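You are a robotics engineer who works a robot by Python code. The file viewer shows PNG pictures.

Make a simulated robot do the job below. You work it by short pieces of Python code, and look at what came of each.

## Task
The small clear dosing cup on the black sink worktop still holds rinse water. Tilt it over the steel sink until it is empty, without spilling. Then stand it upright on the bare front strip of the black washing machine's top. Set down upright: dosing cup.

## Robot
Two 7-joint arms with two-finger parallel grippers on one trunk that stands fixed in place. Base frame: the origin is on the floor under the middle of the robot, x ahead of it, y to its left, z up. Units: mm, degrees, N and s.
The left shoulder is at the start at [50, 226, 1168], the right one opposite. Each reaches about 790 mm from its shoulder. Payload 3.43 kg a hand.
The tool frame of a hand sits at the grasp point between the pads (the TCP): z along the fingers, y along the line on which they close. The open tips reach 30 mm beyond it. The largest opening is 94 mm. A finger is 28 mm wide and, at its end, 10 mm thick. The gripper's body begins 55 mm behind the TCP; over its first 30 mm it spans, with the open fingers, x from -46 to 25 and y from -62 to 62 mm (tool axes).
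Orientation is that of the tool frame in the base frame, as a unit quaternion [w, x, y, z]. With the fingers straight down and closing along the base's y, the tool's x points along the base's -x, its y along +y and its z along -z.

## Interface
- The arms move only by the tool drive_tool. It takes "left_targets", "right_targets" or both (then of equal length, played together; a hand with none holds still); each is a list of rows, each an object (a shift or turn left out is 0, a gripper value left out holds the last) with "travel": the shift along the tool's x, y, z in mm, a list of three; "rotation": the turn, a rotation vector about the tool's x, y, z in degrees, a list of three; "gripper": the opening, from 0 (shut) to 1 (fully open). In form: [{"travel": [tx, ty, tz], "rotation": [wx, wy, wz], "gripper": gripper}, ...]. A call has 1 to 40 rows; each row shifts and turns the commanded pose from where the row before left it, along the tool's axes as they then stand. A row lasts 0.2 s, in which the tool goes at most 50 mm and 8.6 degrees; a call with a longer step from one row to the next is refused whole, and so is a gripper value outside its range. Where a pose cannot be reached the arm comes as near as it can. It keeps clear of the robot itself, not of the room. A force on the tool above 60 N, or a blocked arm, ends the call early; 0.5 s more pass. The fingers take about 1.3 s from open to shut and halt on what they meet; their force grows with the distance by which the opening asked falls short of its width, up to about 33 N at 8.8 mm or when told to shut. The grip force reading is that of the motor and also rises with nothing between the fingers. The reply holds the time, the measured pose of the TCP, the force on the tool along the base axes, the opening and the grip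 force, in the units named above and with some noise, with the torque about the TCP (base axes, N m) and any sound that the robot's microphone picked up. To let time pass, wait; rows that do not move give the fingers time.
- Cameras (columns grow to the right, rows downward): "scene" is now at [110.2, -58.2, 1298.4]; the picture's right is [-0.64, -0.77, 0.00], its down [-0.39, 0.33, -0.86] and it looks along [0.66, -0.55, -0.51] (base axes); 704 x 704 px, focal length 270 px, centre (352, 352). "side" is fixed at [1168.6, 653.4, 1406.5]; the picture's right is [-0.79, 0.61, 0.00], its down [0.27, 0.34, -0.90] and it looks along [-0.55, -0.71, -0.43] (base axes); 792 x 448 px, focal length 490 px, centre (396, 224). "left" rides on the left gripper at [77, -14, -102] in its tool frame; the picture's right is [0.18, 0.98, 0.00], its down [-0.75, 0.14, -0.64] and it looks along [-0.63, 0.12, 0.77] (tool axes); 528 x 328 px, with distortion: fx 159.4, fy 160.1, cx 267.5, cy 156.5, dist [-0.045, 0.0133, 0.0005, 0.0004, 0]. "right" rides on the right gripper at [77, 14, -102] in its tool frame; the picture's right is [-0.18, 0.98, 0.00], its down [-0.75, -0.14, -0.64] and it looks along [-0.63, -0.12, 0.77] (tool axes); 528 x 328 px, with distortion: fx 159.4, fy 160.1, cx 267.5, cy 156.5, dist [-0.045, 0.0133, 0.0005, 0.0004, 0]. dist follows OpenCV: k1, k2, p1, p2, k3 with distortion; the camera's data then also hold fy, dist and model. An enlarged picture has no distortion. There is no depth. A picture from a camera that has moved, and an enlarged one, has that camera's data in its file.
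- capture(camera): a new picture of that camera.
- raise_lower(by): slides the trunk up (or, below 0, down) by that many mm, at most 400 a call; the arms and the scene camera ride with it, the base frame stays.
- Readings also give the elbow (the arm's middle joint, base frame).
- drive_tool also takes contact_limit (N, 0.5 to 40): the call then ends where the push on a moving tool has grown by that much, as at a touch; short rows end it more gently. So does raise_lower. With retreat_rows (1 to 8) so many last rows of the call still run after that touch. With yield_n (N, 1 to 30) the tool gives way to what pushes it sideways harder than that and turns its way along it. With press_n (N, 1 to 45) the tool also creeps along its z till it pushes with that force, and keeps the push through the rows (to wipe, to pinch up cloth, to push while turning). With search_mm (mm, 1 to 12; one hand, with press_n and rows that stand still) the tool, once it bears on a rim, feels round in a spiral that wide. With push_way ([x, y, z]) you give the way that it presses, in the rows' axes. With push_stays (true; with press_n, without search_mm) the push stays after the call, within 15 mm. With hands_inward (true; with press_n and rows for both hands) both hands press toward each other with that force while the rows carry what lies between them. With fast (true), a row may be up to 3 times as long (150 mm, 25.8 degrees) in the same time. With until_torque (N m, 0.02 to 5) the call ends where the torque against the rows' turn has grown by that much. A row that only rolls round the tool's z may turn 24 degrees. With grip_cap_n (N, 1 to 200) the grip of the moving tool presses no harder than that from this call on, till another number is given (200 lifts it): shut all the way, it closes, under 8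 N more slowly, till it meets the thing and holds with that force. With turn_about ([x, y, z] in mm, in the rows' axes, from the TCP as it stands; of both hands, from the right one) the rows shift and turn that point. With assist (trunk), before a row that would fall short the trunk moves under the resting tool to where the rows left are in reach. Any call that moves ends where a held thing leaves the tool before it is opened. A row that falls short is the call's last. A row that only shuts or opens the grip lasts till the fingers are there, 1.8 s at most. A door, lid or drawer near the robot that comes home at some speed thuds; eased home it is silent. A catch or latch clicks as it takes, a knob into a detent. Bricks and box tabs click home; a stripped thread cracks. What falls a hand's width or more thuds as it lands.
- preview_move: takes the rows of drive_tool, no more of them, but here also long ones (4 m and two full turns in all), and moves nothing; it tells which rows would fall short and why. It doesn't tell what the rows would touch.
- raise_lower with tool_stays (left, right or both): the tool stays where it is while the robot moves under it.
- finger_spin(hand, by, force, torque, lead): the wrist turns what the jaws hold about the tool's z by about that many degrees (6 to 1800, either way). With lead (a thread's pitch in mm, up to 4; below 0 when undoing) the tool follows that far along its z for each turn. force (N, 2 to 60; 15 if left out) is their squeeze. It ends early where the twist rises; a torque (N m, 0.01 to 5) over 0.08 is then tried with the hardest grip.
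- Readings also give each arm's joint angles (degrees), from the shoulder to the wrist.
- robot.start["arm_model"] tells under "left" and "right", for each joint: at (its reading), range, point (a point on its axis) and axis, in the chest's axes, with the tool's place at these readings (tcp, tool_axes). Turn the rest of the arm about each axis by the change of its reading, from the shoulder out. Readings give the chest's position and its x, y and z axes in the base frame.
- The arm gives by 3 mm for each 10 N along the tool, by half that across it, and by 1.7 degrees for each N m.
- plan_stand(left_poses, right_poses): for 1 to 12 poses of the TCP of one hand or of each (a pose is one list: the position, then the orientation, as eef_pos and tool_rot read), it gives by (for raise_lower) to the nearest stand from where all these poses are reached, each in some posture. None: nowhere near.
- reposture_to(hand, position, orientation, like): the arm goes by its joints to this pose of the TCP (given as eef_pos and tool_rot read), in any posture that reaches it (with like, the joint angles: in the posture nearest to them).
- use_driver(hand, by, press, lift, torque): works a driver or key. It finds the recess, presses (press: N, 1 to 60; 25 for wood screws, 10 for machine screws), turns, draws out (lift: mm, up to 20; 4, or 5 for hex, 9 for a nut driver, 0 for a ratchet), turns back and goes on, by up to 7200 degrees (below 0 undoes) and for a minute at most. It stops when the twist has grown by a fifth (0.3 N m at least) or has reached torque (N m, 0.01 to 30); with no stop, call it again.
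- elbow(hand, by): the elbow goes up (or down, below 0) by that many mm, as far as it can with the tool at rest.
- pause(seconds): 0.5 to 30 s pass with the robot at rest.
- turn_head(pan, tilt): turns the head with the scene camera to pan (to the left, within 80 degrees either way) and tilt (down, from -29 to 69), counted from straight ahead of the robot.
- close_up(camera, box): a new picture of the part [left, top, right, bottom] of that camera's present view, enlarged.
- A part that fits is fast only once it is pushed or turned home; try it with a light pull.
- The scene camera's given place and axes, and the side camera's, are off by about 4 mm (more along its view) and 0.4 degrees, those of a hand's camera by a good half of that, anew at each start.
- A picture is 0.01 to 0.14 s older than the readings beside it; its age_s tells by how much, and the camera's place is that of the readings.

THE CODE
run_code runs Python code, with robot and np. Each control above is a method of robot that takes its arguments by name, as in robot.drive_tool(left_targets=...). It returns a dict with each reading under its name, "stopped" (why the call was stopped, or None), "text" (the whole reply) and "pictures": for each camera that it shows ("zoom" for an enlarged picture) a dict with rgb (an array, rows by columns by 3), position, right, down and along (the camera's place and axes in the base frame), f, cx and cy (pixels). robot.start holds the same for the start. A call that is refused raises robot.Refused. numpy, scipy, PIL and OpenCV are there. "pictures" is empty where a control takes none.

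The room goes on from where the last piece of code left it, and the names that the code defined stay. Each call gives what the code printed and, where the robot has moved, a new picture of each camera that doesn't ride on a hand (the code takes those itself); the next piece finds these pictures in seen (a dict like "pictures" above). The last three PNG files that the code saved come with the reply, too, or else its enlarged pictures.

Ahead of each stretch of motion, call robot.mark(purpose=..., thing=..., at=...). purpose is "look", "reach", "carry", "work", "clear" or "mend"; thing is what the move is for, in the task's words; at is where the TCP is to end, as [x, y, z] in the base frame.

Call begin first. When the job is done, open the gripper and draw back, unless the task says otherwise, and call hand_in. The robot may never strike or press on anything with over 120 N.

Request:
begin()

```text
The code runs in /workdir/runs/start0.
t: 0.0
left_eef_pos: [347.3, -7.7, 1188.2]
left_tool_rot: [0.001, 0.0, 1.0, -0.001]
left_ft_force: [-0.2, -0.4, -0.3]
left_ft_torque: [-0.01, -0.01, 0.02]
left_grip_width: 93.9
left_grasp_force: 0.1
left_joint angles: [115.5, 13.0, -78.8, 95.4, -62.9, 103.2, -91.8]
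left_elbow: [321.6, 273.3, 1302.3]
right_eef_pos: [330.9, -425.8, 1201.0]
right_tool_rot: [0.001, -0.001, 1.0, 0.0]
right_ft_force: [-0.1, 0.0, 0.2]
right_ft_torque: [-0.01, 0.02, 0.01]
right_grip_width: 93.9
right_grasp_force: 0.0
right_joint angles: [2.7, 113.4, 21.1, 101.1, -61.2, 106.9, -160.7]
right_elbow: [61.6, -502.0, 1296.2]
trunk travel left (down, up): [-196.0, 71.0]
chest position: [0.1, 0.8, 1168.4]
chest axes: [[1.0, 0.0, 0.0], [0.0, 1.0, 0.0], [0.0, 0.0, 1.0]]
head pan, tilt: [-39.7, 30.7]
at 0 s; pictures: scene, side
```

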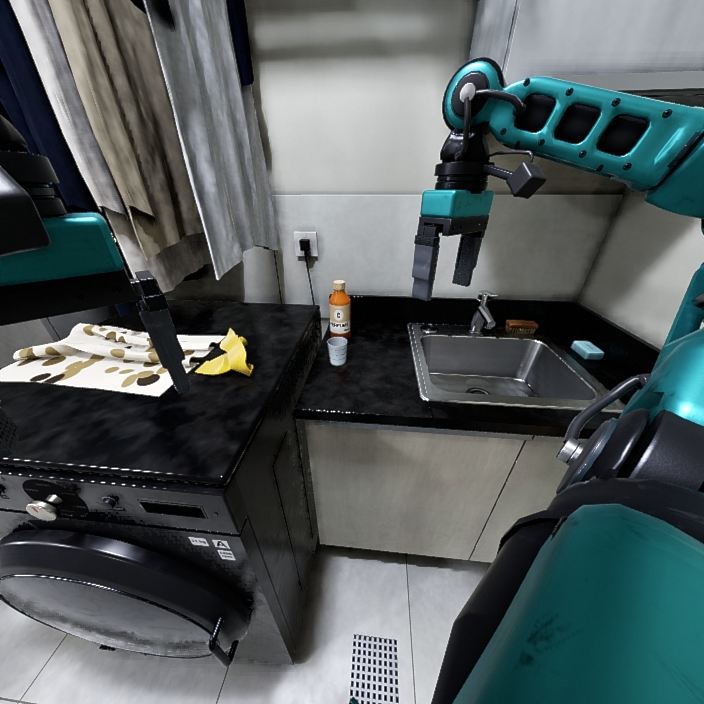

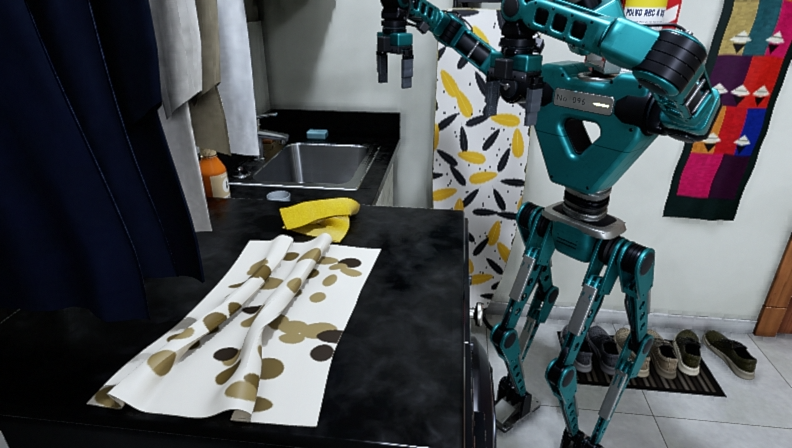

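```python
from PIL import Image
import json
print(robot.start.keys())
print(robot.start['text'])
print(robot.start['arm_model'])
for k,p in robot.start['pictures'].items():
    print(k,{a:b for a,b in p.items() if a!='rgb'})
z1=robot.close_up(camera='scene',box=[290,270,400,380])
z2=robot.close_up(camera='side',box=[190,130,330,230])
z3=robot.close_up(camera='scene',box=[390,250,660,450])
for z in (z1,z2,z3):
    print({a:b for a,b in z['pictures']['zoom'].items() if a!='rgb'}, z['pictures']['zoom']['rgb'].shape)
```

```text
dict_keys(['stopped', 'text', 't', 'left_eef_pos', 'left_tool_rot', 'left_ft_force', 'left_ft_torque', 'left_grip_width', 'left_grasp_force', 'left_joint angles', 'left_elbow', 'right_eef_pos', 'right_tool_rot', 'right_ft_force', 'right_ft_torque', 'right_grip_width', 'right_grasp_force', 'right_joint angles', 'right_elbow', 'trunk travel left (down, up)', 'chest position', 'chest axes', 'head pan, tilt', 'pictures', 'arm_model'])
t: 0.0
left_eef_pos: [347.3, -7.7, 1188.2]
left_tool_rot: [0.001, 0.0, 1.0, -0.001]
left_ft_force: [-0.2, -0.4, -0.3]
left_ft_torque: [-0.01, -0.01, 0.02]
left_grip_width: 93.9
left_grasp_force: 0.1
left_joint angles: [115.5, 13.0, -78.8, 95.4, -62.9, 103.2, -91.8]
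left_elbow: [321.6, 273.3, 1302.3]
right_eef_pos: [330.9, -425.8, 1201.0]
right_tool_rot: [0.001, -0.001, 1.0, 0.0]
right_ft_force: [-0.1, 0.0, 0.2]
right_ft_torque: [-0.01, 0.02, 0.01]
right_grip_width: 93.9
right_grasp_force: 0.0
right_joint angles: [2.7, 113.4, 21.1, 101.1, -61.2, 106.9, -160.7]
right_elbow: [61.6, -502.0, 1296.2]
trunk travel left (down, up): [-196.0, 71.0]
chest position: [0.1, 0.8, 1168.4]
chest axes: [[1.0, 0.0, 0.0], [0.0, 1.0, 0.0], [0.0, 0.0, 1.0]]
head pan, tilt: [-39.7, 30.7]
{'left': {'at': [115.52, 13.02, -78.81, 95.38, -62.94, 103.23, -91.84], 'range': [[-66.0, 170.0], [-23.0, 147.0], [-147.0, 147.0], [2.0, 144.0], [-164.0, 164.0], [-115.0, 115.0], [-172.0, 172.0]], 'point': [[50.0, 161.2, 0.0], [50.0, 225.6, 0.0], [130.1, 246.2, 38.3], [319.4, 275.0, 132.9], [340.3, 186.1, 163.4], [346.9, -8.3, 209.3], [346.9, -8.4, 154.3]], 'axis': [[0.0, -1.0, 0.0], [-0.4308, 0.0, 0.9025], [-0.8793, -0.2253, -0.4197], [0.462, -0.189, -0.8665], [-0.033, 0.9727, -0.2298], [0.9994, 0.034, 0.0005], [-0.0005, 0.001, 1.0]], 'slides': [False, False, False, False, False, False, False], 'tcp': [346.9, -8.5, 19.3], 'tool_axes': [[-1.0, -0.0018, -0.0005], [-0.0018, 1.0, -0.001], [0.0005, -0.001, -1.0]]}, 'right': {'at': [2.73, 113.38, 21.07, 101.14, -61.17, 106.87, -160.68], 'range': [[-66.0, 170.0], [-23.0, 147.0], [-147.0, 147.0], [2.0, 144.0], [-164.0, 164.0], [-115.0, 115.0], [-172.0, 172.0]], 'point': [[50.0, -161.2, 0.0], [50.0, -225.6, 0.0], [48.3, -309.3, 36.1], [62.6, -501.6, 127.9], [150.7, -489.2, 164.5], [331.2, -425.8, 222.5], [331.2, -425.7, 167.5]], 'axis': [[0.0, -1.0, 0.0], [-0.9989, 0.0, -0.0476], [-0.0189, -0.9179, 0.3964], [-0.3999, 0.3704, 0.8384], [0.9028, 0.3174, 0.2903], [-0.3318, 0.9434, 0.0003], [0.0001, 0.0003, -1.0]], 'slides': [False,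 False, False, False, False, False, False], 'tcp': [331.2, -425.7, 32.5], 'tool_axes': [[-1.0, -0.001, -0.0001], [-0.001, 1.0, 0.0003], [0.0001, 0.0003, -1.0]]}}
scene {'position': array([ 110.2,  -58.2, 1298.4]), 'right': array([-0.6385, -0.7696,  0.    ]), 'down': array([-0.3926,  0.3257, -0.8601]), 'along': array([ 0.6619, -0.5492, -0.5101]), 'f': 269.6, 'cx': 352.0, 'cy': 352.0, 'age_s': 0.135}
right {'position': array([ 252.5, -411.2, 1302.6]), 'right': array([1.823e-01, 9.832e-01, 7.000e-04]), 'down': array([ 0.7532, -0.1401,  0.6427]), 'along': array([ 0.632 , -0.1167, -0.7661]), 'f': 159.4, 'cx': 267.5, 'cy': 156.5, 'fy': 160.1, 'dist': array([-0.045 ,  0.0133,  0.0005,  0.0004,  0.    ]), 'model': 'radial', 'age_s': 0.118}
left {'position': array([ 270.5,  -23.1, 1289.6]), 'right': array([-1.871e-01,  9.824e-01,  6.000e-04]), 'down': array([0.7533, 0.1431, 0.6419]), 'along': array([ 0.6305,  0.1205, -0.7668]), 'f': 159.4, 'cx': 267.5, 'cy': 156.5, 'fy': 160.1, 'dist': array([-0.045 ,  0.0133,  0.0005,  0.0004,  0.    ]), 'model': 'radial', 'age_s': 0.136}
side {'position': array([1168.6,  653.4, 1406.5]), 'right': array([-0.7892,  0.6141,  0.    ]), 'down': array([ 0.267 ,  0.3432, -0.9005]), 'along': array([-0.553 , -0.7107, -0.4348]), 'f': 490.1, 'cx': 396.0, 'cy': 224.0, 'age_s': 0.129}
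{'position': array([ 110.2,  -58.2, 1298.4]), 'right': array([-0.6385, -0.7696,  0.    ]), 'down': array([-0.3926,  0.3257, -0.8601]), 'along': array([ 0.6619, -0.5492, -0.5101]), 'f': 1725.4, 'cx': 396.8, 'cy': 524.8, 'age_s': 0.135} (704, 704, 3)
{'position': array([1168.6,  653.4, 1406.5]), 'right': array([-0.7892,  0.6141,  0.    ]), 'down': array([ 0.267 ,  0.3432, -0.9005]), 'along': array([-0.553 , -0.7107, -0.4348]), 'f': 2195.8, 'cx': 1005.3, 'cy': 421.1, 'age_s': 0.129} (448, 792, 3)
{'position': array([ 110.2,  -58.2, 1298.4]), 'right': array([-0.6385, -0.7696,  0.    ]), 'down': array([-0.3926,  0.3257, -0.8601]), 'along': array([ 0.6619, -0.5492, -0.5101]), 'f': 702.9, 'cx': -99.1, 'cy': 357.2, 'age_s': 0.135} (704, 704, 3)
at 0 s; pictures: 002_zoom.png, 003_zoom.png, 004_zoom.png
```

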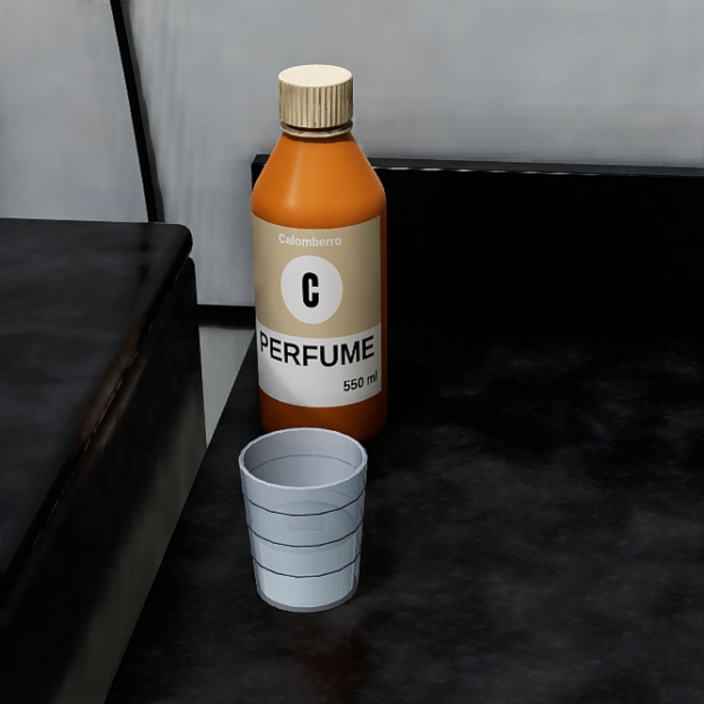

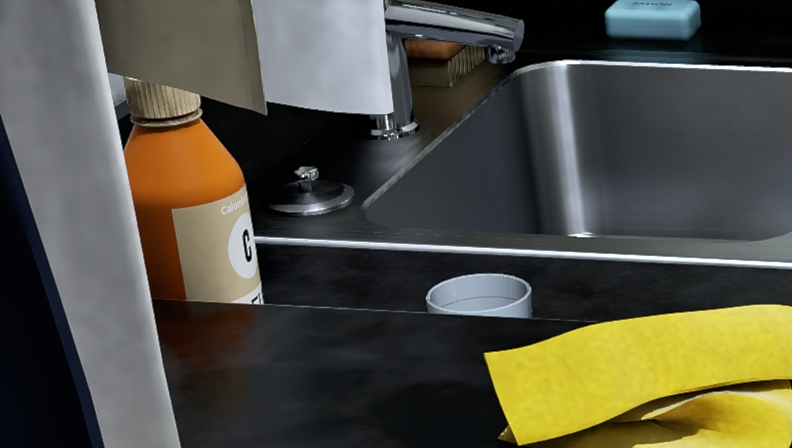

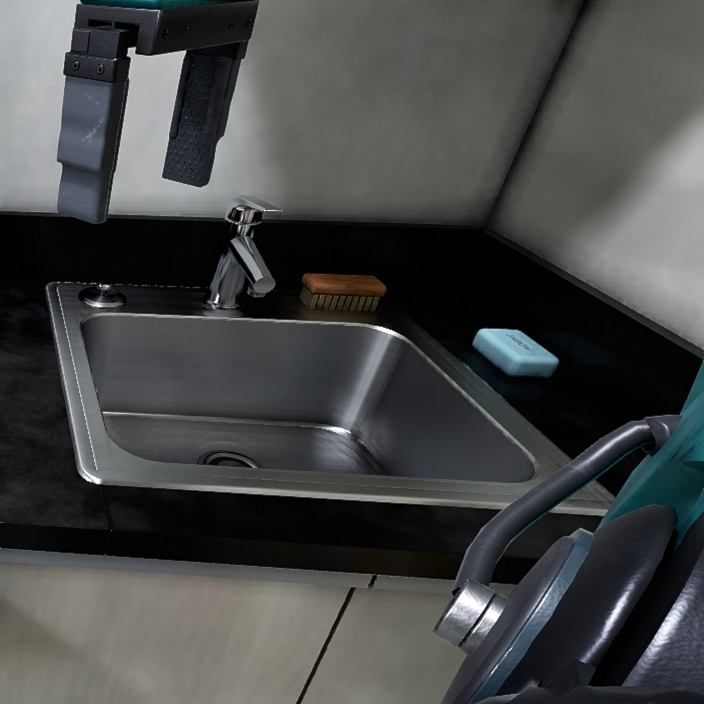

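```python
import cv2
from scipy.spatial.transform import Rotation as R
def ray(p,u,v):
    if 'dist' in p and p.get('dist') is not None:
        K=np.array([[p['f'],0,p['cx']],[0,p['fy'],p['cy']],[0,0,1]])
        x,y=cv2.undistortPoints(np.array([[[u,v]]],float),K,np.array(p['dist']))[0,0]
    else:
        x=(u-p['cx'])/p['f']; y=(v-p['cy'])/p['f']
    d=np.array(p['right'])*x+np.array(p['down'])*y+np.array(p['along'])
    return np.array(p['position'],float), d/np.linalg.norm(d)
def tri(*rs):
    A=np.zeros((3,3));b=np.zeros(3)
    for o,d in rs:
        M=np.eye(3)-np.outer(d,d);A+=M;b+=M@o
    x=np.linalg.solve(A,b)
    return x,[round(float(np.linalg.norm(np.cross(x-o,d))),1) for o,d in rs]
def onz(p,u,v,z):
    o,d=ray(p,u,v);return o+d*(z-o[2])/d[2]
def proj(p,X):
    X=np.atleast_2d(np.array(X,float))-np.array(p['position'])
    c=np.stack([X@np.array(p['right']),X@np.array(p['down']),X@np.array(p['along'])],1)
    if p.get('dist') is not None:
        K=np.array([[p['f'],0,p['cx']],[0,p['fy'],p['cy']],[0,0,1]])
        return cv2.projectPoints(c,np.zeros(3),np.zeros(3),K,np.array(p['dist']))[0][:,0]
    return np.stack([p['cx']+p['f']*c[:,0]/c[:,2],p['cy']+p['f']*c[:,1]/c[:,2]],1)
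np.set_printoptions(precision=2,suppress=True)
Z1=z1['pictures']['zoom'];Z2=z2['pictures']['zoom'];Z3=z3['pictures']['zoom']
print('rim',tri(ray(Z1,303,457),ray(Z2,479,296)))
print('plug',tri(ray(Z3,103,286),ray(Z2,307,171)))
print('soap',tri(ray(Z3,515,342),ray(Z2,653,5)))
print('cap base',tri(ray(Z1,316,128),ray(Z2,166,116)))
for c in ('left','right'):
    im=robot.start['pictures'][c]['rgb']
    Image.fromarray(im).resize((1056,656),Image.LANCZOS).save(c+'.png')
```

```text
rim (array([ 681.65, -475.22,  914.72]), [1.4, 1.4])
plug (array([ 633.09, -869.11,  871.39]), [0.1, 0.1])
soap (array([  206.47, -1111.24,   875.19]), [1.8, 1.8])
cap base (array([ 809.09, -583.87, 1019.99]), [0.7, 0.7])
at 0 s; pictures: left.png, right.png
```

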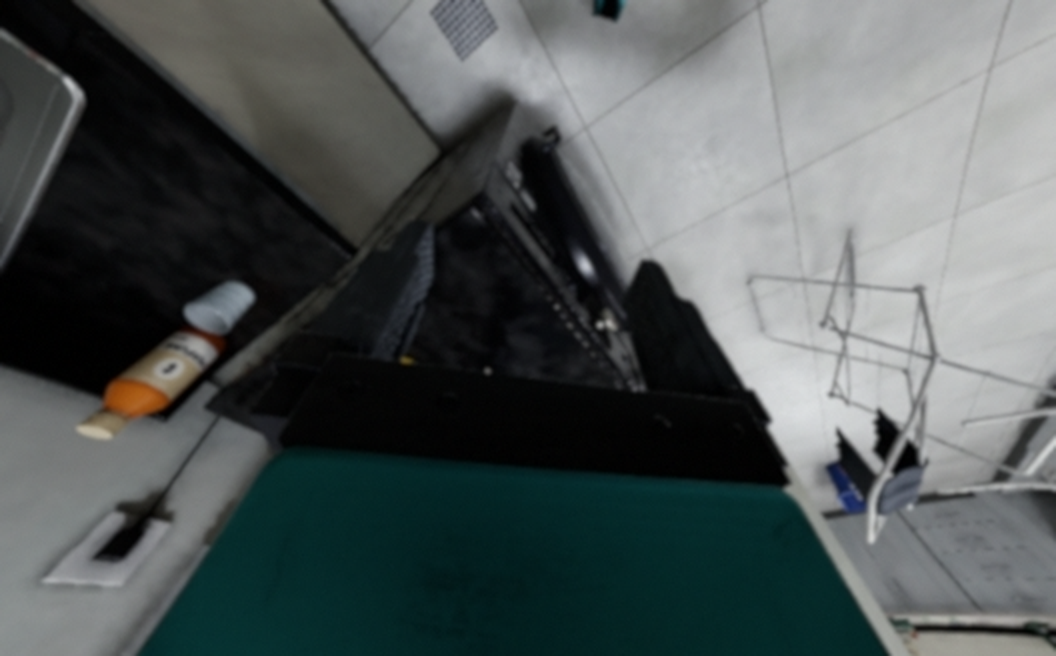

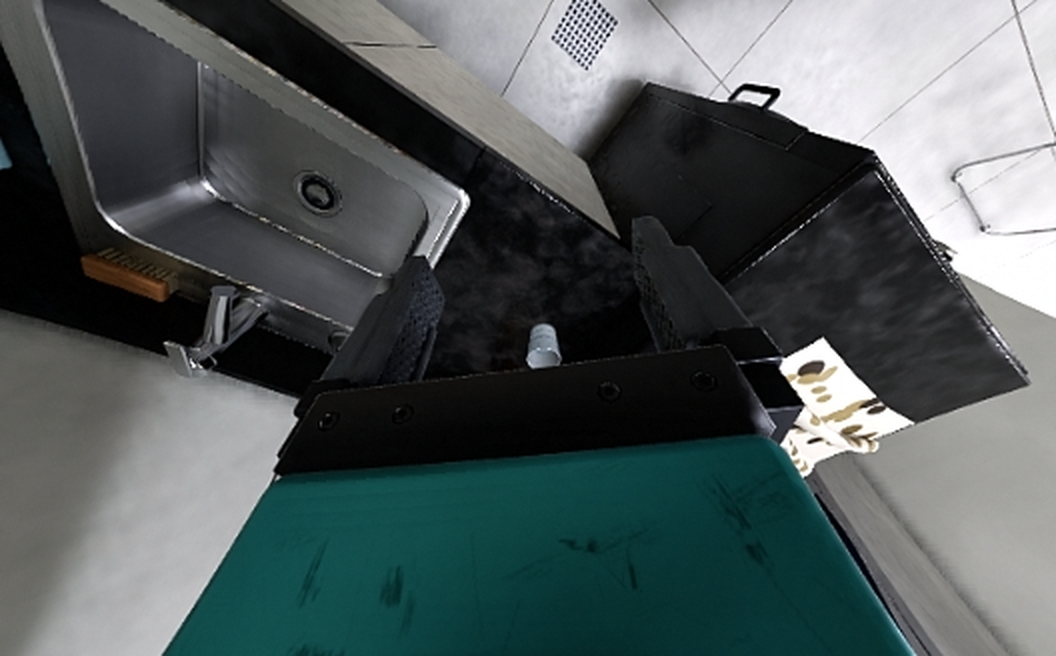

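```python
z4=robot.close_up(camera='right',box=[236,150,308,194]);Z4=z4['pictures']['zoom']
z5=robot.close_up(camera='scene',box=[0,240,352,592]);Z5=z5['pictures']['zoom']
z6=robot.close_up(camera='side',box=[200,100,500,270]);Z6=z6['pictures']['zoom']
```

```text
at 0 s; pictures: 005_zoom.png, 006_zoom.png, 007_zoom.png
```

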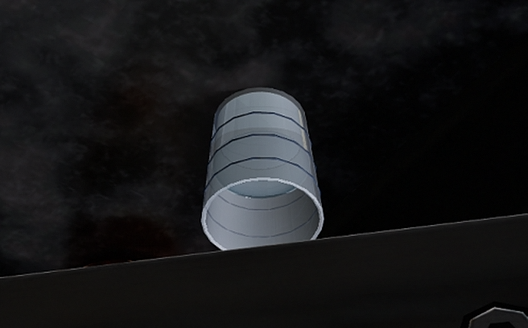

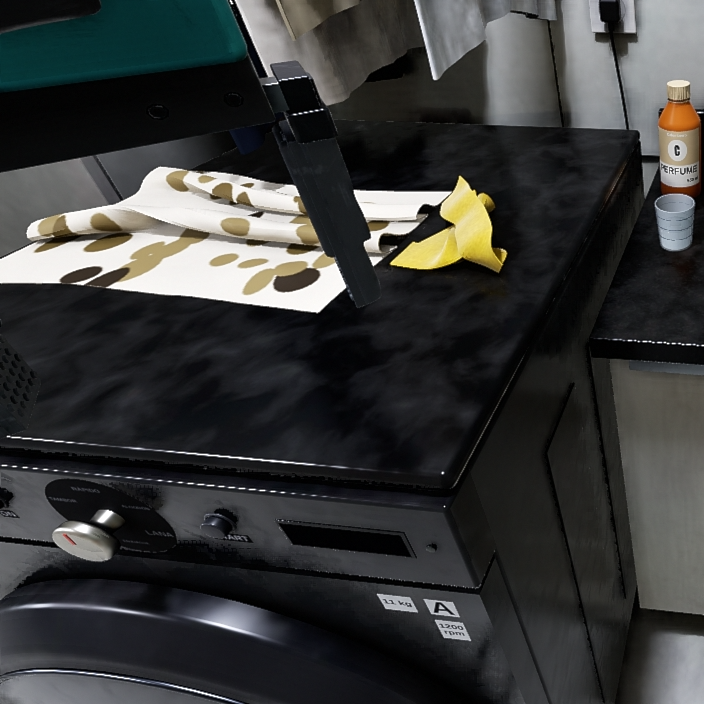

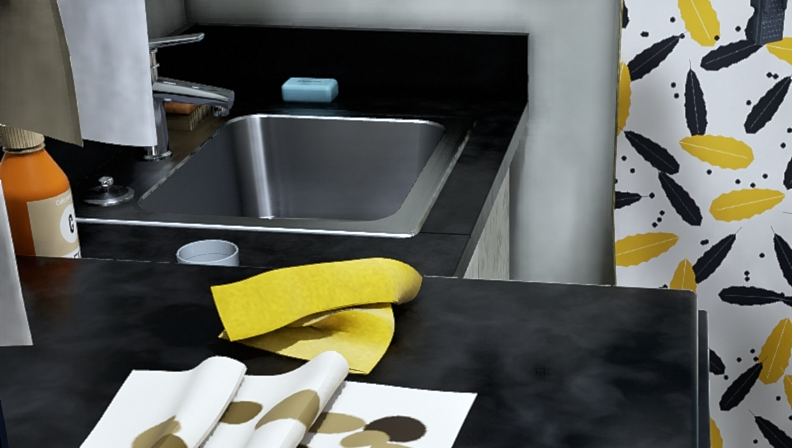

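```python
S=robot.start['pictures']['scene'];SD=robot.start['pictures']['side'];RC=robot.start['pictures']['right'];LC=robot.start['pictures']['left']
rim,e=tri(ray(Z1,303,457),ray(Z2,479,296),ray(Z4,263,216));print('rim',rim,e)
for p,a,b in ((Z1,(238,458),(368,456)),(Z2,(426,298),(532,293)),(Z4,(201,220),(324,212))):
    print('diam',np.linalg.norm(onz(p,*a,rim[2])-onz(p,*b,rim[2])))
# cloth corners
print('cloth near corner',tri(ray(Z5,319,312),ray(Z6,477,393)))
print('cloth near corner',tri(ray(Z5,319,312),ray(Z6,477,393),ray(RC,824/2,338/2)))
print('washer front right corner',tri(ray(Z5,447,478),ray(Z6,693,291),ray(RC,876/2,166/2)))
print('sink corner',tri(ray(Z3,87,480),ray(Z6,413,236),ray(RC,467/2,196/2)))
# bottom of cup: front-most px
for z in (845,850,855,860):
    c=np.array([rim[0],rim[1],z])
    f1=onz(Z1,308,613,z); f4=onz(Z4,260,87,z)
    print(z,np.linalg.norm(f1-c),np.linalg.norm(f4-c), np.linalg.norm(onz(Z1,256,588,z)-onz(Z1,358,588,z))/2)
```

```text
rim [ 681.34 -474.71  914.6 ] [1.8, 1.1, 0.9]
diam 60.65069212649751
diam 60.78559527321475
diam 60.92495042044591
cloth near corner (array([676.96, -28.5 , 947.42]), [1.3, 1.3])
cloth near corner (array([676.81, -26.25, 949.45]), [3.3, 1.9, 3.6])
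washer front right corner (array([411.72, -67.11, 944.55]), [2.3, 2.2, 3.1])
sink corner (array([ 398.78, -536.48,  844.06]), [2.9, 1.2, 2.5])
845 23.1257876484966 24.311201925268414 24.74412655464071
850 30.664163812430655 28.779947945087866 24.47125352249859
855 38.20336366548096 33.249422106021164 24.198380490356605
860 45.74297993668082 37.71936557046489 23.925507458214575
at 0 s; pictures: none, as the robot has not moved
```

```python
def topview(p,z,x0=0,x1=1200,y0=-1250,y1=600,s=0.5):
    W=int((y1-y0)*s);H=int((x1-x0)*s)
    ys=y1-(np.arange(W)+.5)/s; xs=x1-(np.arange(H)+.5)/s
    Y,X=np.meshgrid(ys,xs)
    P=np.stack([X.ravel(),Y.ravel(),np.full(X.size,z)],1)
    uv=proj(p,P).astype(np.float32)
    front=((P-p['position'])@p['along'])>30
    uv[~front]=-10
    im=cv2.remap(p['rgb'],uv[:,0].reshape(H,W),uv[:,1].reshape(H,W),cv2.INTER_LINEAR)
    im=(255*(im/255.)**0.6).astype(np.uint8)
    for x in range(x0,x1+1,100):
        r=int((x1-x)*s);cv2.line(im,(0,r),(W,r),(0,200,0),1);cv2.putText(im,str(x),(2,r-2),0,0.35,(255,255,0),1)
    for y in range((y0//100+1)*100,y1+1,100):
        c=int((y1-y)*s);cv2.line(im,(c,0),(c,H),(0,200,0),1);cv2.putText(im,str(y),(c+2,10),0,0.35,(255,255,0),1)
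    return im
Image.fromarray(topview(S,845)).save('t1.png')
Image.fromarray(topview(SD,946)).save('t2.png')
Image.fromarray(topview(S,946)).save('t3.png')
print('basin',[onz(Z3,*q,846) for q in [(82,318),(400,328),(540,475),(112,462)]])
print('drain',tri(ray(Z3,226,464),ray(RC,316/2,191/2)))
print('tap tip',tri(ray(Z3,264,285),ray(Z2,515,35)))
print('counter front',[onz(S,*q,845) for q in [(296,410),(400,417),(560,429)]])
print('washer side',[onz(Z5,*q,946) for q in [(447,478),(540,310),(636,133)]])
print('washer front',[onz(Z5,*q,946) for q in [(447,478),(200,455),(10,437)]])
print('yellow',tri(ray(Z5,460,176),ray(Z6,211,286)),tri(ray(Z5,391,264),ray(Z6,369,374)))
```

```text
basin [array([ 618.55, -807.72,  846.  ]), array([  324.62, -1116.02,   846.  ]), array([ 120.96, -884.08,  846.  ]), array([ 401.91, -576.82,  846.  ])]
drain (array([ 381.25, -841.33,  716.  ]), [9.4, 9.4])
tap tip (array([ 436.24, -916.41,  928.88]), [0.2, 0.2])
counter front [array([ 573.34, -266.44,  845.  ]), array([ 396.83, -442.23,  845.  ]), array([ 144.49, -688.09,  845.  ])]
washer side [array([411.02, -69.35, 946.  ]), array([ 542.2 , -201.48,  946.  ]), array([ 891.09, -547.88,  946.  ])]
washer front [array([411.02, -69.35, 946.  ]), array([547.61,  66.02, 946.  ]), array([661.12, 178.16, 946.  ])]
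yellow (array([ 792.64, -217.41,  998.34]), [0.1, 0.1]) (array([ 722.96, -105.1 ,  946.58]), [1.5, 1.5])
at 0 s; pictures: t1.png, t2.png, t3.png
```

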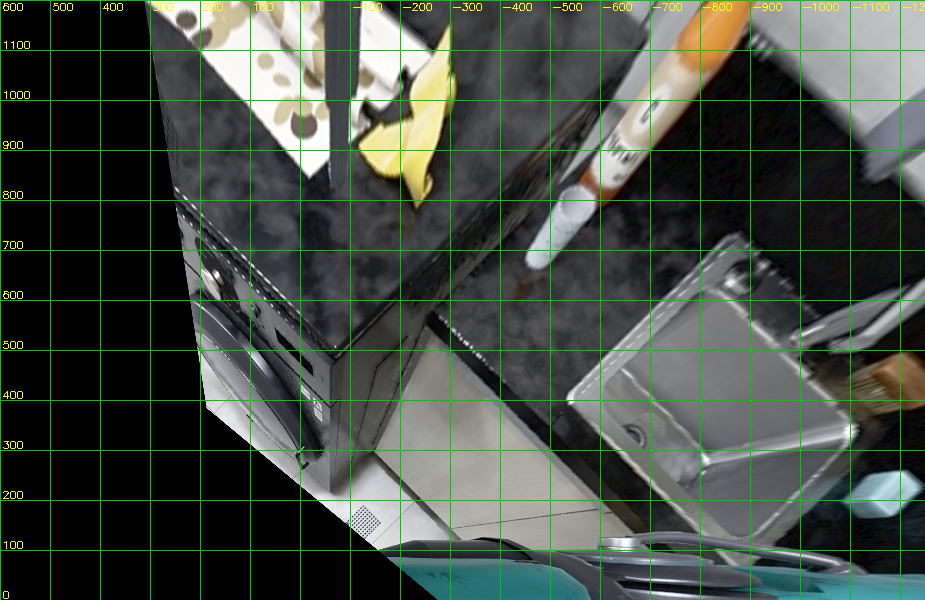

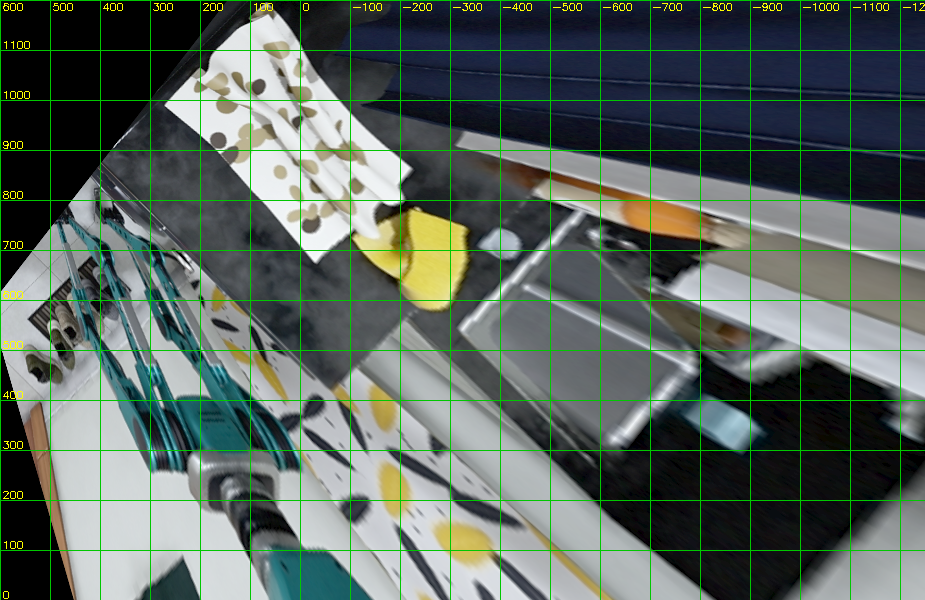

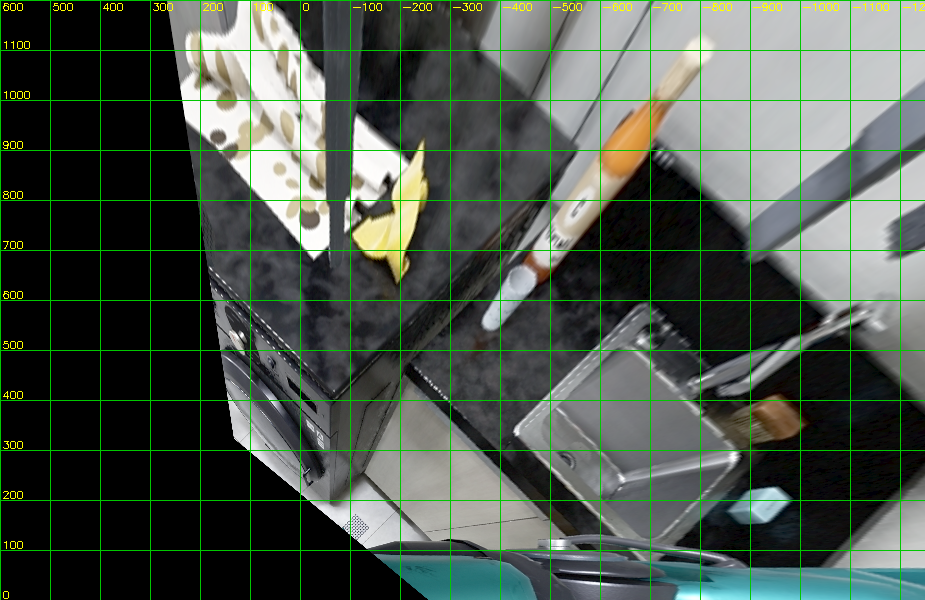

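```python
from scipy.optimize import least_squares
AM=robot.start['arm_model']['right']
q0=np.array(AM['at']);PT=np.array(AM['point']);AX=np.array(AM['axis']);RG=np.array(AM['range'])
CH=np.array(robot.start['chest position'])
def fk(q,ch=CH):
    Rm=np.eye(3);t=np.zeros(3);pts=[]
    for i in range(7):
        pts.append(Rm@PT[i]+t+ch)
        Ri=R.from_rotvec(AX[i]/np.linalg.norm(AX[i])*np.radians(q[i]-q0[i])).as_matrix()
        t=t+Rm@(PT[i]-Ri@PT[i]);Rm=Rm@Ri
    return Rm@np.array(AM['tcp'])+t+ch, Rm@np.array(AM['tool_axes']).T, np.array(pts)
def ori(head,pitch,roll=0):
    h,p=np.radians([head,pitch])
    z=np.array([np.cos(h)*np.cos(p),np.sin(h)*np.cos(p),-np.sin(p)])
    x=np.array([np.cos(h)*np.sin(p),np.sin(h)*np.sin(p),np.cos(p)])
    return np.stack([x,np.cross(z,x),z],1)@R.from_euler('z',roll,degrees=True).as_matrix()
def quat(M):
    x,y,z,w=R.from_matrix(M).as_quat();return [float(w),float(x),float(y),float(z)]
def mat(q): return R.from_quat([q[1],q[2],q[3],q[0]]).as_matrix()
def ik(p,M,qi,w=0.02,ez=None):
    def f(q):
        a,B,pts=fk(q)
        r=[a-p,R.from_matrix(B@M.T).as_rotvec()*300,w*(q-qi)]
        if ez is not None: r.append([0.3*(pts[3][2]-ez)])
        return np.concatenate(r)
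    s=least_squares(f,np.clip(qi,RG[:,0]+1,RG[:,1]-1),bounds=(RG[:,0],RG[:,1]))
    return s.x,np.linalg.norm(s.fun[:6])
def uv(u,v,z): return np.array([(u+v)/2**.5,(v-u)/2**.5,z])
def touv(p): return np.array([(p[0]-p[1])/2**.5,(p[0]+p[1])/2**.5,p[2]])
G=np.array([681.3,-474.7,881]);MG=ori(-28,25)
pre=G-MG[:,2]*110
rng=np.random.default_rng(0)
for ez in (950,1000,1050,1100,1150,1200,1250):
    sols=[]
    for k in range(10):
        qi=rng.uniform(RG[:,0],RG[:,1]) if k else q0
        q,e=ik(pre,MG,qi,0.001,ez)
        if e<1 and not any(np.abs(q-s).max()<5 for s in sols): sols.append(q)
    for q in sols: print(ez,q.round(0),fk(q)[2][3].round(0))
zz=robot.close_up(camera='scene',box=[370,50,630,310])
zz2=robot.close_up(camera='side',box=[350,0,580,130])
```

```text
950 [  22.   38.  -16.   93.   -5.  -57. -129.] [ 159. -407.  950.]
1000 [  30.   50.  -34.   93.   -1.  -58. -112.] [ 165. -451. 1000.]
1050 [ 44.  58. -57.  93.   2. -58. -98.] [ 179. -474. 1050.]
1150 [  87.   60. -116.   93.    8.  -56.  -71.] [ 219. -478. 1150.]
1200 [ 99. -18. 134.  93.   4. -37.  54.] [ 343. -147. 1200.]
1200 [ 104.   52. -142.   93.   11.  -53.  -56.] [ 246. -456. 1200.]
at 0 s; pictures: 008_zoom.png, 009_zoom.png
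```

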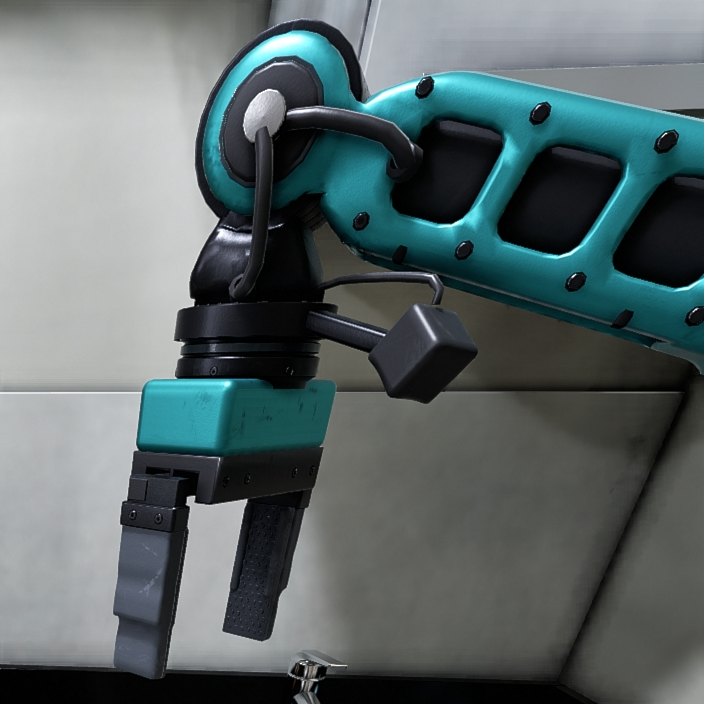

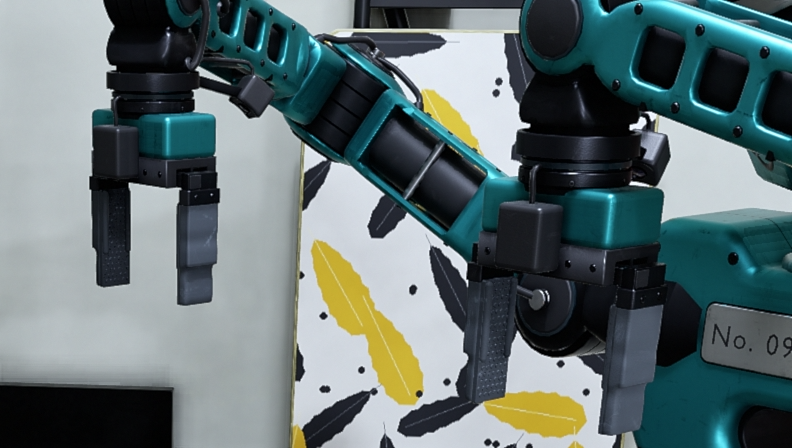

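```python
def sim(poses,q):
    for p,M in poses:
        q,e=ik(p,M,q,0.02)
        pts=fk(q)[2]
        print(touv(p).round(0),q.round(0),round(e,1),'elb',pts[3].round(0),'wr',pts[5].round(0))
    return q
pre=G-MG[:,2]*115
qpre,e=ik(pre,MG,np.array([44,58,-57,93,2,-58,-98.]),0.001,1040)
print(qpre)
for s in np.linspace(0,1,11):
    q=q0+(qpre-q0)*s
    p,M,pts=fk(q)
    a=fk(q0)[0];d=(pre-a)/np.linalg.norm(pre-a)
    print(round(s,1),'uvz',touv(p).round(0),'z',M[:,2],'dev',round(np.linalg.norm(np.cross(p-a,d))),'elb',pts[3].round(0))
print('grasp');q=sim([(G,MG),(G+[0,0,45],MG)],qpre)
P=uv(830,-250,915)
q=sim([(G+[0,0,45]+(P-G-[0,0,45])*s,ori(-28-27*s,25)) for s in (.25,.5,.75,1)],q)
for sg in (1,-1):
    print('pour',sg);sim([(P,ori(-55,25,sg*r)) for r in (30,60,90,120,135)],q)
PL=uv(420,400,1020)
print('place');sim([(P+(PL-P)*s,ori(-55+85*s,25)) for s in np.linspace(.1,1,10)],q)
```

```text
[  39.71   57.29  -51.37   94.5     1.73  -58.63 -100.88]
0.0 uvz [ 535.  -66. 1201.] z [ 0.  0. -1.] dev 0 elb [  63. -501. 1296.]
0.1 uvz [ 549.  -23. 1177.] z [ 0.19  0.29 -0.94] dev 24 elb [  59. -513. 1267.]
0.2 uvz [ 567.   19. 1169.] z [ 0.39  0.51 -0.77] dev 53 elb [  58. -521. 1237.]
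0.3 uvz [ 592.   54. 1171.] z [ 0.57  0.63 -0.53] dev 83 elb [  61. -527. 1207.]
0.4 uvz [ 625.   78. 1173.] z [ 0.73  0.63 -0.28] dev 108 elb [  68. -529. 1177.]
0.5 uvz [ 663.   92. 1166.] z [ 0.86  0.51 -0.07] dev 125 elb [  79. -527. 1148.]
0.6 uvz [ 701.   98. 1144.] z [0.95 0.31 0.04] dev 130 elb [  93. -522. 1120.]
0.7 uvz [ 731.  102. 1105.] z [1.   0.09 0.03] dev 122 elb [ 110. -514. 1095.]
0.8 uvz [ 746.  106. 1051.] z [ 0.99 -0.12 -0.07] dev 97 elb [ 129. -503. 1073.]
0.9 uvz [742. 111. 989.] z [ 0.93 -0.3  -0.23] dev 55 elb [ 150. -489. 1055.]
1.0 uvz [718. 116. 930.] z [ 0.8  -0.43 -0.42] dev 0 elb [ 173. -472. 1040.]
grasp
[817. 146. 881.] [  50.   41.  -54.   55.    0.  -36. -107.] 0.0 elb [ 242. -413. 1025.] wr [ 529. -394.  961.]
[817. 146. 926.] [  53.   45.  -54.   62.    7.  -42. -112.] 0.0 elb [ 239. -428. 1042.] wr [ 529. -394. 1006.]
[821.  47. 923.] [  45.   58.  -52.   73.    7.  -44. -104.] 0.0 elb [ 183. -474. 1053.] wr [ 472. -449. 1003.]
[824. -52. 920.] [ 37.  70. -51.  78.   7. -44. -95.] 0.0 elb [ 133. -504. 1080.] wr [ 417. -505. 1001.]
[ 827. -151.  918.] [ 30.  80. -52.  77.   8. -40. -84.] 0.0 elb [  96. -521. 1114.] wr [ 363. -563.  998.]
[ 830. -250.  915.] [ 24.  87. -55.  72.   7. -33. -72.] 0.0 elb [  74. -527. 1142.] wr [ 311. -623.  995.]
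pour 1
[ 830. -250.  915.] [ 22.  87. -53.  72.   7. -34. -42.] 0.0 elb [  74. -527. 1142.] wr [ 311. -623.  995.]
[ 830. -250.  915.] [ 21.  87. -51.  72.   7. -34. -12.] 0.0 elb [  74. -527. 1141.] wr [ 311. -623.  995.]
[ 830. -250.  915.] [ 19.  86. -49.  72.   7. -34.  17.] 0.0 elb [  73. -527. 1140.] wr [ 311. -623.  995.]
[ 830. -250.  915.] [ 16.  86. -47.  72.   7. -34.  47.] 0.0 elb [  73. -527. 1140.] wr [ 311. -623.  995.]
[ 830. -250.  915.] [ 15.  86. -45.  72.   7. -34.  62.] 0.0 elb [  73. -527. 1139.] wr [ 311. -623.  995.]
pour -1
[ 830. -250.  915.] [  26.   87.  -57.   72.    7.  -33. -102.] 0.0 elb [  75. -527. 1143.] wr [ 311. -623.  995.]
[ 830. -250.  915.] [  28.   87.  -59.   72.    7.  -33. -132.] 0.0 elb [  75. -527. 1143.] wr [ 311. -623.  995.]
[ 830. -250.  915.] [  29.   87.  -61.   72.    7.  -33. -161.] 0.0 elb [  75. -527. 1144.] wr [ 311. -623.  995.]
[ 830. -250.  915.] [ -54.  109.   -5.   72.    2.  -32. -153.] 0.0 elb [ 142. -512. 1210.] wr [ 311. -623.  995.]
[ 830. -250.  915.] [ -56.  114.  -10.   72.    1.  -32. -158.] 0.0 elb [ 162. -504. 1219.] wr [ 311. -623.  995.]
place
[ 789. -185.  926.] [ 23.  92. -57.  88.   2. -38. -68.] 0.0 elb [  63. -529. 1166.] wr [ 308. -564. 1006.]
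[ 748. -120.  936.] [ 24.  93. -56. 101.  -1. -42. -69.] 0.0 elb [  60. -529. 1174.] wr [ 308. -508. 1016.]
[707. -55. 946.] [ 25.  92. -55. 110.  -1. -45. -75.] 0.0 elb [  63. -529. 1168.] wr [ 311. -454. 1027.]
[666.  10. 957.] [ 28.  87. -53. 117.   1. -48. -83.] 0.0 elb [  75. -528. 1148.] wr [ 317. -402. 1037.]
[625.  75. 968.] [ 32.  80. -53. 121.   4. -51. -94.] 0.0 elb [  96. -521. 1118.] wr [ 327. -352. 1048.]
[584. 140. 978.] [  38.   71.  -54.  123.    8.  -54. -104.] 0.0 elb [ 130. -507. 1085.] wr [ 340. -302. 1058.]
[543. 205. 988.] [  44.   61.  -57.  122.   11.  -56. -113.] 0.0 elb [ 172. -481. 1059.] wr [ 357. -253. 1069.]
[502. 270. 999.] [  50.   50.  -61.  118.   15.  -57. -120.] 0.0 elb [ 217. -447. 1043.] wr [ 378. -203. 1079.]
[ 461.  335. 1010.] [  56.   40.  -64.  112.   19.  -55. -126.] 0.0 elb [ 259. -404. 1039.] wr [ 403. -152. 1090.]
[ 420.  400. 1020.] [  62.   29.  -67.  102.   24.  -51. -133.] 0.0 elb [ 295. -356. 1045.] wr [ 431. -100. 1100.]
at 0 s; pictures: none, as the robot has not moved
```

```python
robot.mark(purpose='reach',thing='dosing cup',at=[float(x) for x in G])
r=robot.reposture_to(hand='right',position=[float(x) for x in pre],orientation=quat(MG),like=[float(x) for x in qpre])
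print(r['text'])
H=robot.capture(camera='right')['pictures']['right']
Image.fromarray(H['rgb']).resize((1056,656),Image.LANCZOS).save('h.png')
c=proj(H,G)[0];print(c)
ZH=robot.close_up(camera='right',box=[int(c[0]-80),int(c[1]-55),int(c[0]+80),int(c[1]+55)])['pictures']['zoom']
def circ(c,r,n=72,M=np.eye(3)):
    t=np.linspace(0,2*np.pi,n,endpoint=False);return np.array(c)+(np.stack([r*np.cos(t),r*np.sin(t),0*t],1)@M.T)
def over(p,sets,name,s=2):
    im=cv2.resize(p['rgb'],None,fx=s,fy=s,interpolation=cv2.INTER_CUBIC)
    for X in sets:
        for a in proj(p,X): cv2.circle(im,(int(a[0]*s),int(a[1]*s)),1,(255,0,0),-1)
    Image.fromarray(im).save(name)
over(ZH,[circ(rim,30.4),circ([rim[0],rim[1],845],24.5)],'zh.png')
```

```text
t: 4.1
left_eef_pos: [347.3, -7.8, 1188.2]
left_tool_rot: [0.001, 0.0, 1.0, -0.001]
left_ft_force: [0.3, 0.1, -0.4]
left_ft_torque: [-0.01, 0.01, -0.02]
left_grip_width: 93.9
left_grasp_force: 0.0
left_joint angles: [115.5, 13.0, -78.8, 95.3, -62.9, 103.3, -91.8]
left_elbow: [321.6, 273.3, 1302.3]
right_eef_pos: [588.5, -425.2, 930.4]
right_tool_rot: [0.128, 0.818, -0.202, 0.523]
right_ft_force: [0.2, 0.8, -0.3]
right_ft_torque: [0.0, 0.01, 0.0]
right_grip_width: 93.9
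right_grasp_force: 0.1
right_joint angles: [39.4, 57.2, -50.9, 94.6, 1.6, -58.5, -101.1]
right_elbow: [172.2, -472.2, 1038.8]
trunk travel left (down, up): [-196.0, 71.0]
chest position: [0.1, 0.8, 1168.3]
chest axes: [[1.0, 0.0, 0.0], [0.0, 1.0, 0.0], [0.0, 0.0, 1.0]]
head pan, tilt: [-39.7, 30.7]
[266.57  97.29]
at 4 s; pictures: scene, side, h.png, zh.png
```

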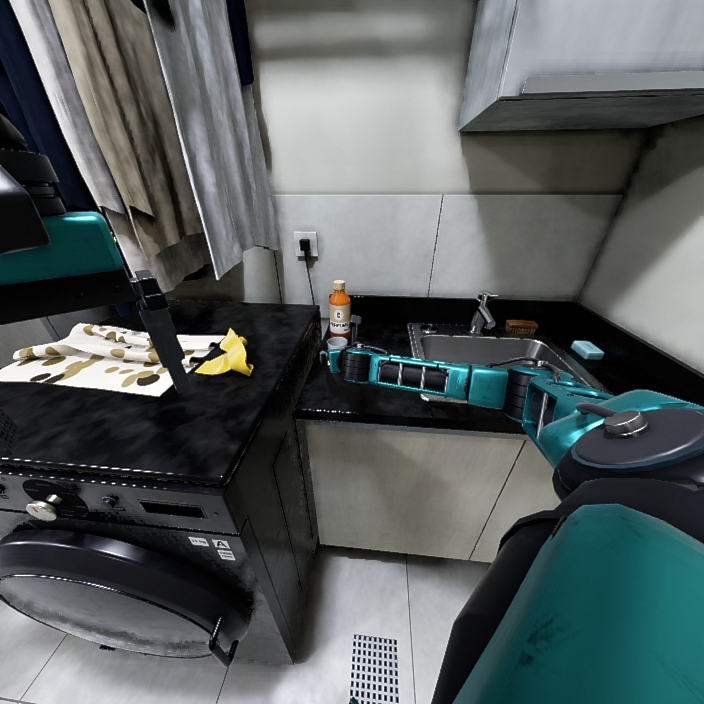

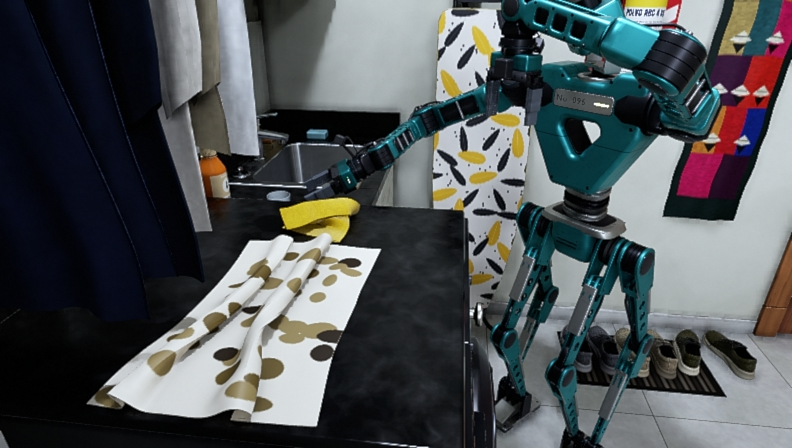

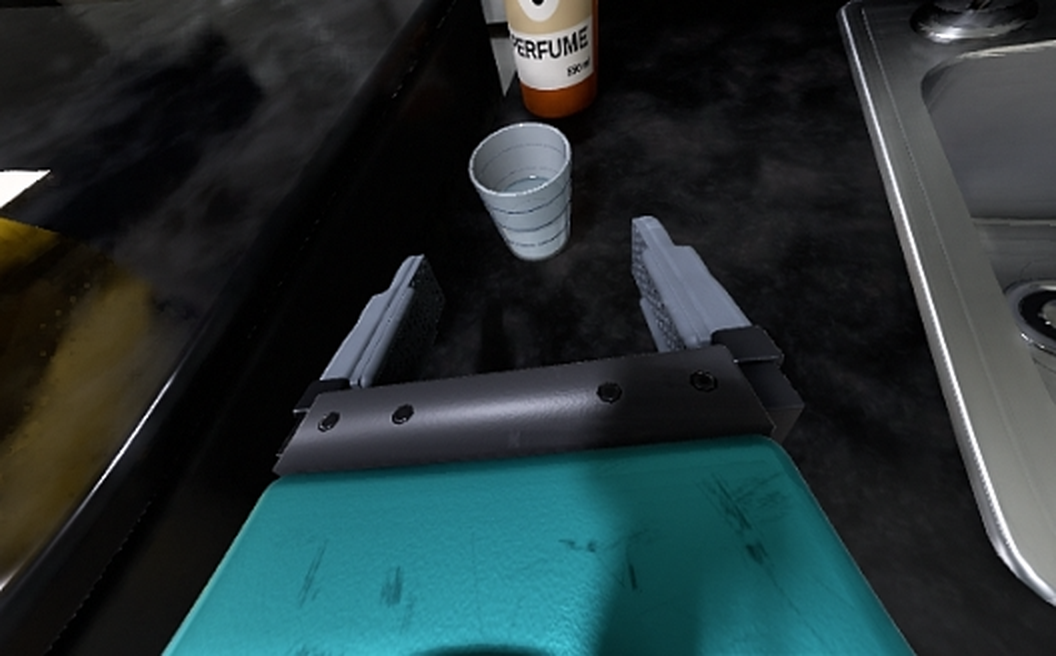

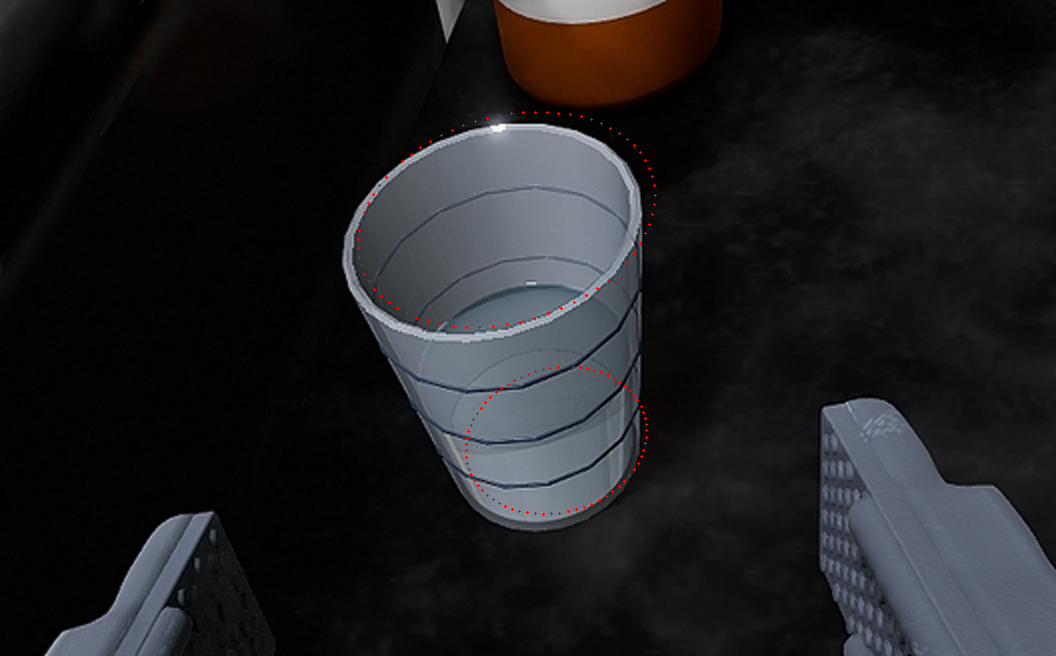

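```python
g=cv2.cvtColor(ZH['rgb'],cv2.COLOR_RGB2GRAY)
m=((ZH['rgb'][:,:,2]>55)).astype(np.uint8)
n,lab=cv2.connectedComponents(m)
mm=(lab==lab[150,250]).astype(np.uint8)
cn=max(cv2.findContours(mm,cv2.RETR_EXTERNAL,cv2.CHAIN_APPROX_NONE)[0],key=len)[:,0].astype(float)+.5
def sil(p,x):
    P=np.vstack([circ([x[0],x[1],x[2]],x[3]),circ([x[0],x[1],x[4]],x[5])])
    return cv2.convexHull(proj(p,P).astype(np.float32))
def res(x):
    h=sil(ZH,x)
    return np.array([cv2.pointPolygonTest(h,(float(a),float(b)),True)-0.5 for a,b in cn[::3]]+[(x[3]-30.3)*50])
s=least_squares(res,[680,-472,914,30.3,845,24.5],diff_step=1e-4,loss='soft_l1')
print(s.x,np.abs(s.fun).mean())
cc=proj(ZH,s.x[:3])[0]
print(tri(ray(Z1,303,457),ray(Z2,479,296),ray(Z4,263,216),ray(ZH,*cc)))
p=np.array(r['right_eef_pos']);M=mat(r['right_tool_rot'])
print('in tool',M.T@(s.x[:3]-p))
F=[p+M@np.array([x,y,z]) for y in (-47,47) for x,z in [(14,z) for z in range(-30,31,3)]+[(x,30) for x in range(-14,15,2)]+[(-14,z) for z in range(-30,31,3)]]
ZF=robot.close_up(camera='right',box=[165,70,385,205])['pictures']['zoom']
over(ZF,[np.array(F),circ(s.x[:3],s.x[3]),circ([s.x[0],s.x[1],s.x[4]],s.x[5])],'zf.png')
cupfit=s.x.copy()
```

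```text
[ 677.69 -469.32  916.74   30.3   845.58   23.58] 2.0104818730595024
(array([ 681.39, -473.44,  914.51]), [2.7, 0.7, 1.0, 2.8])
in tool [29.38 -2.32 96.01]
at 4 s; pictures: zf.png
```

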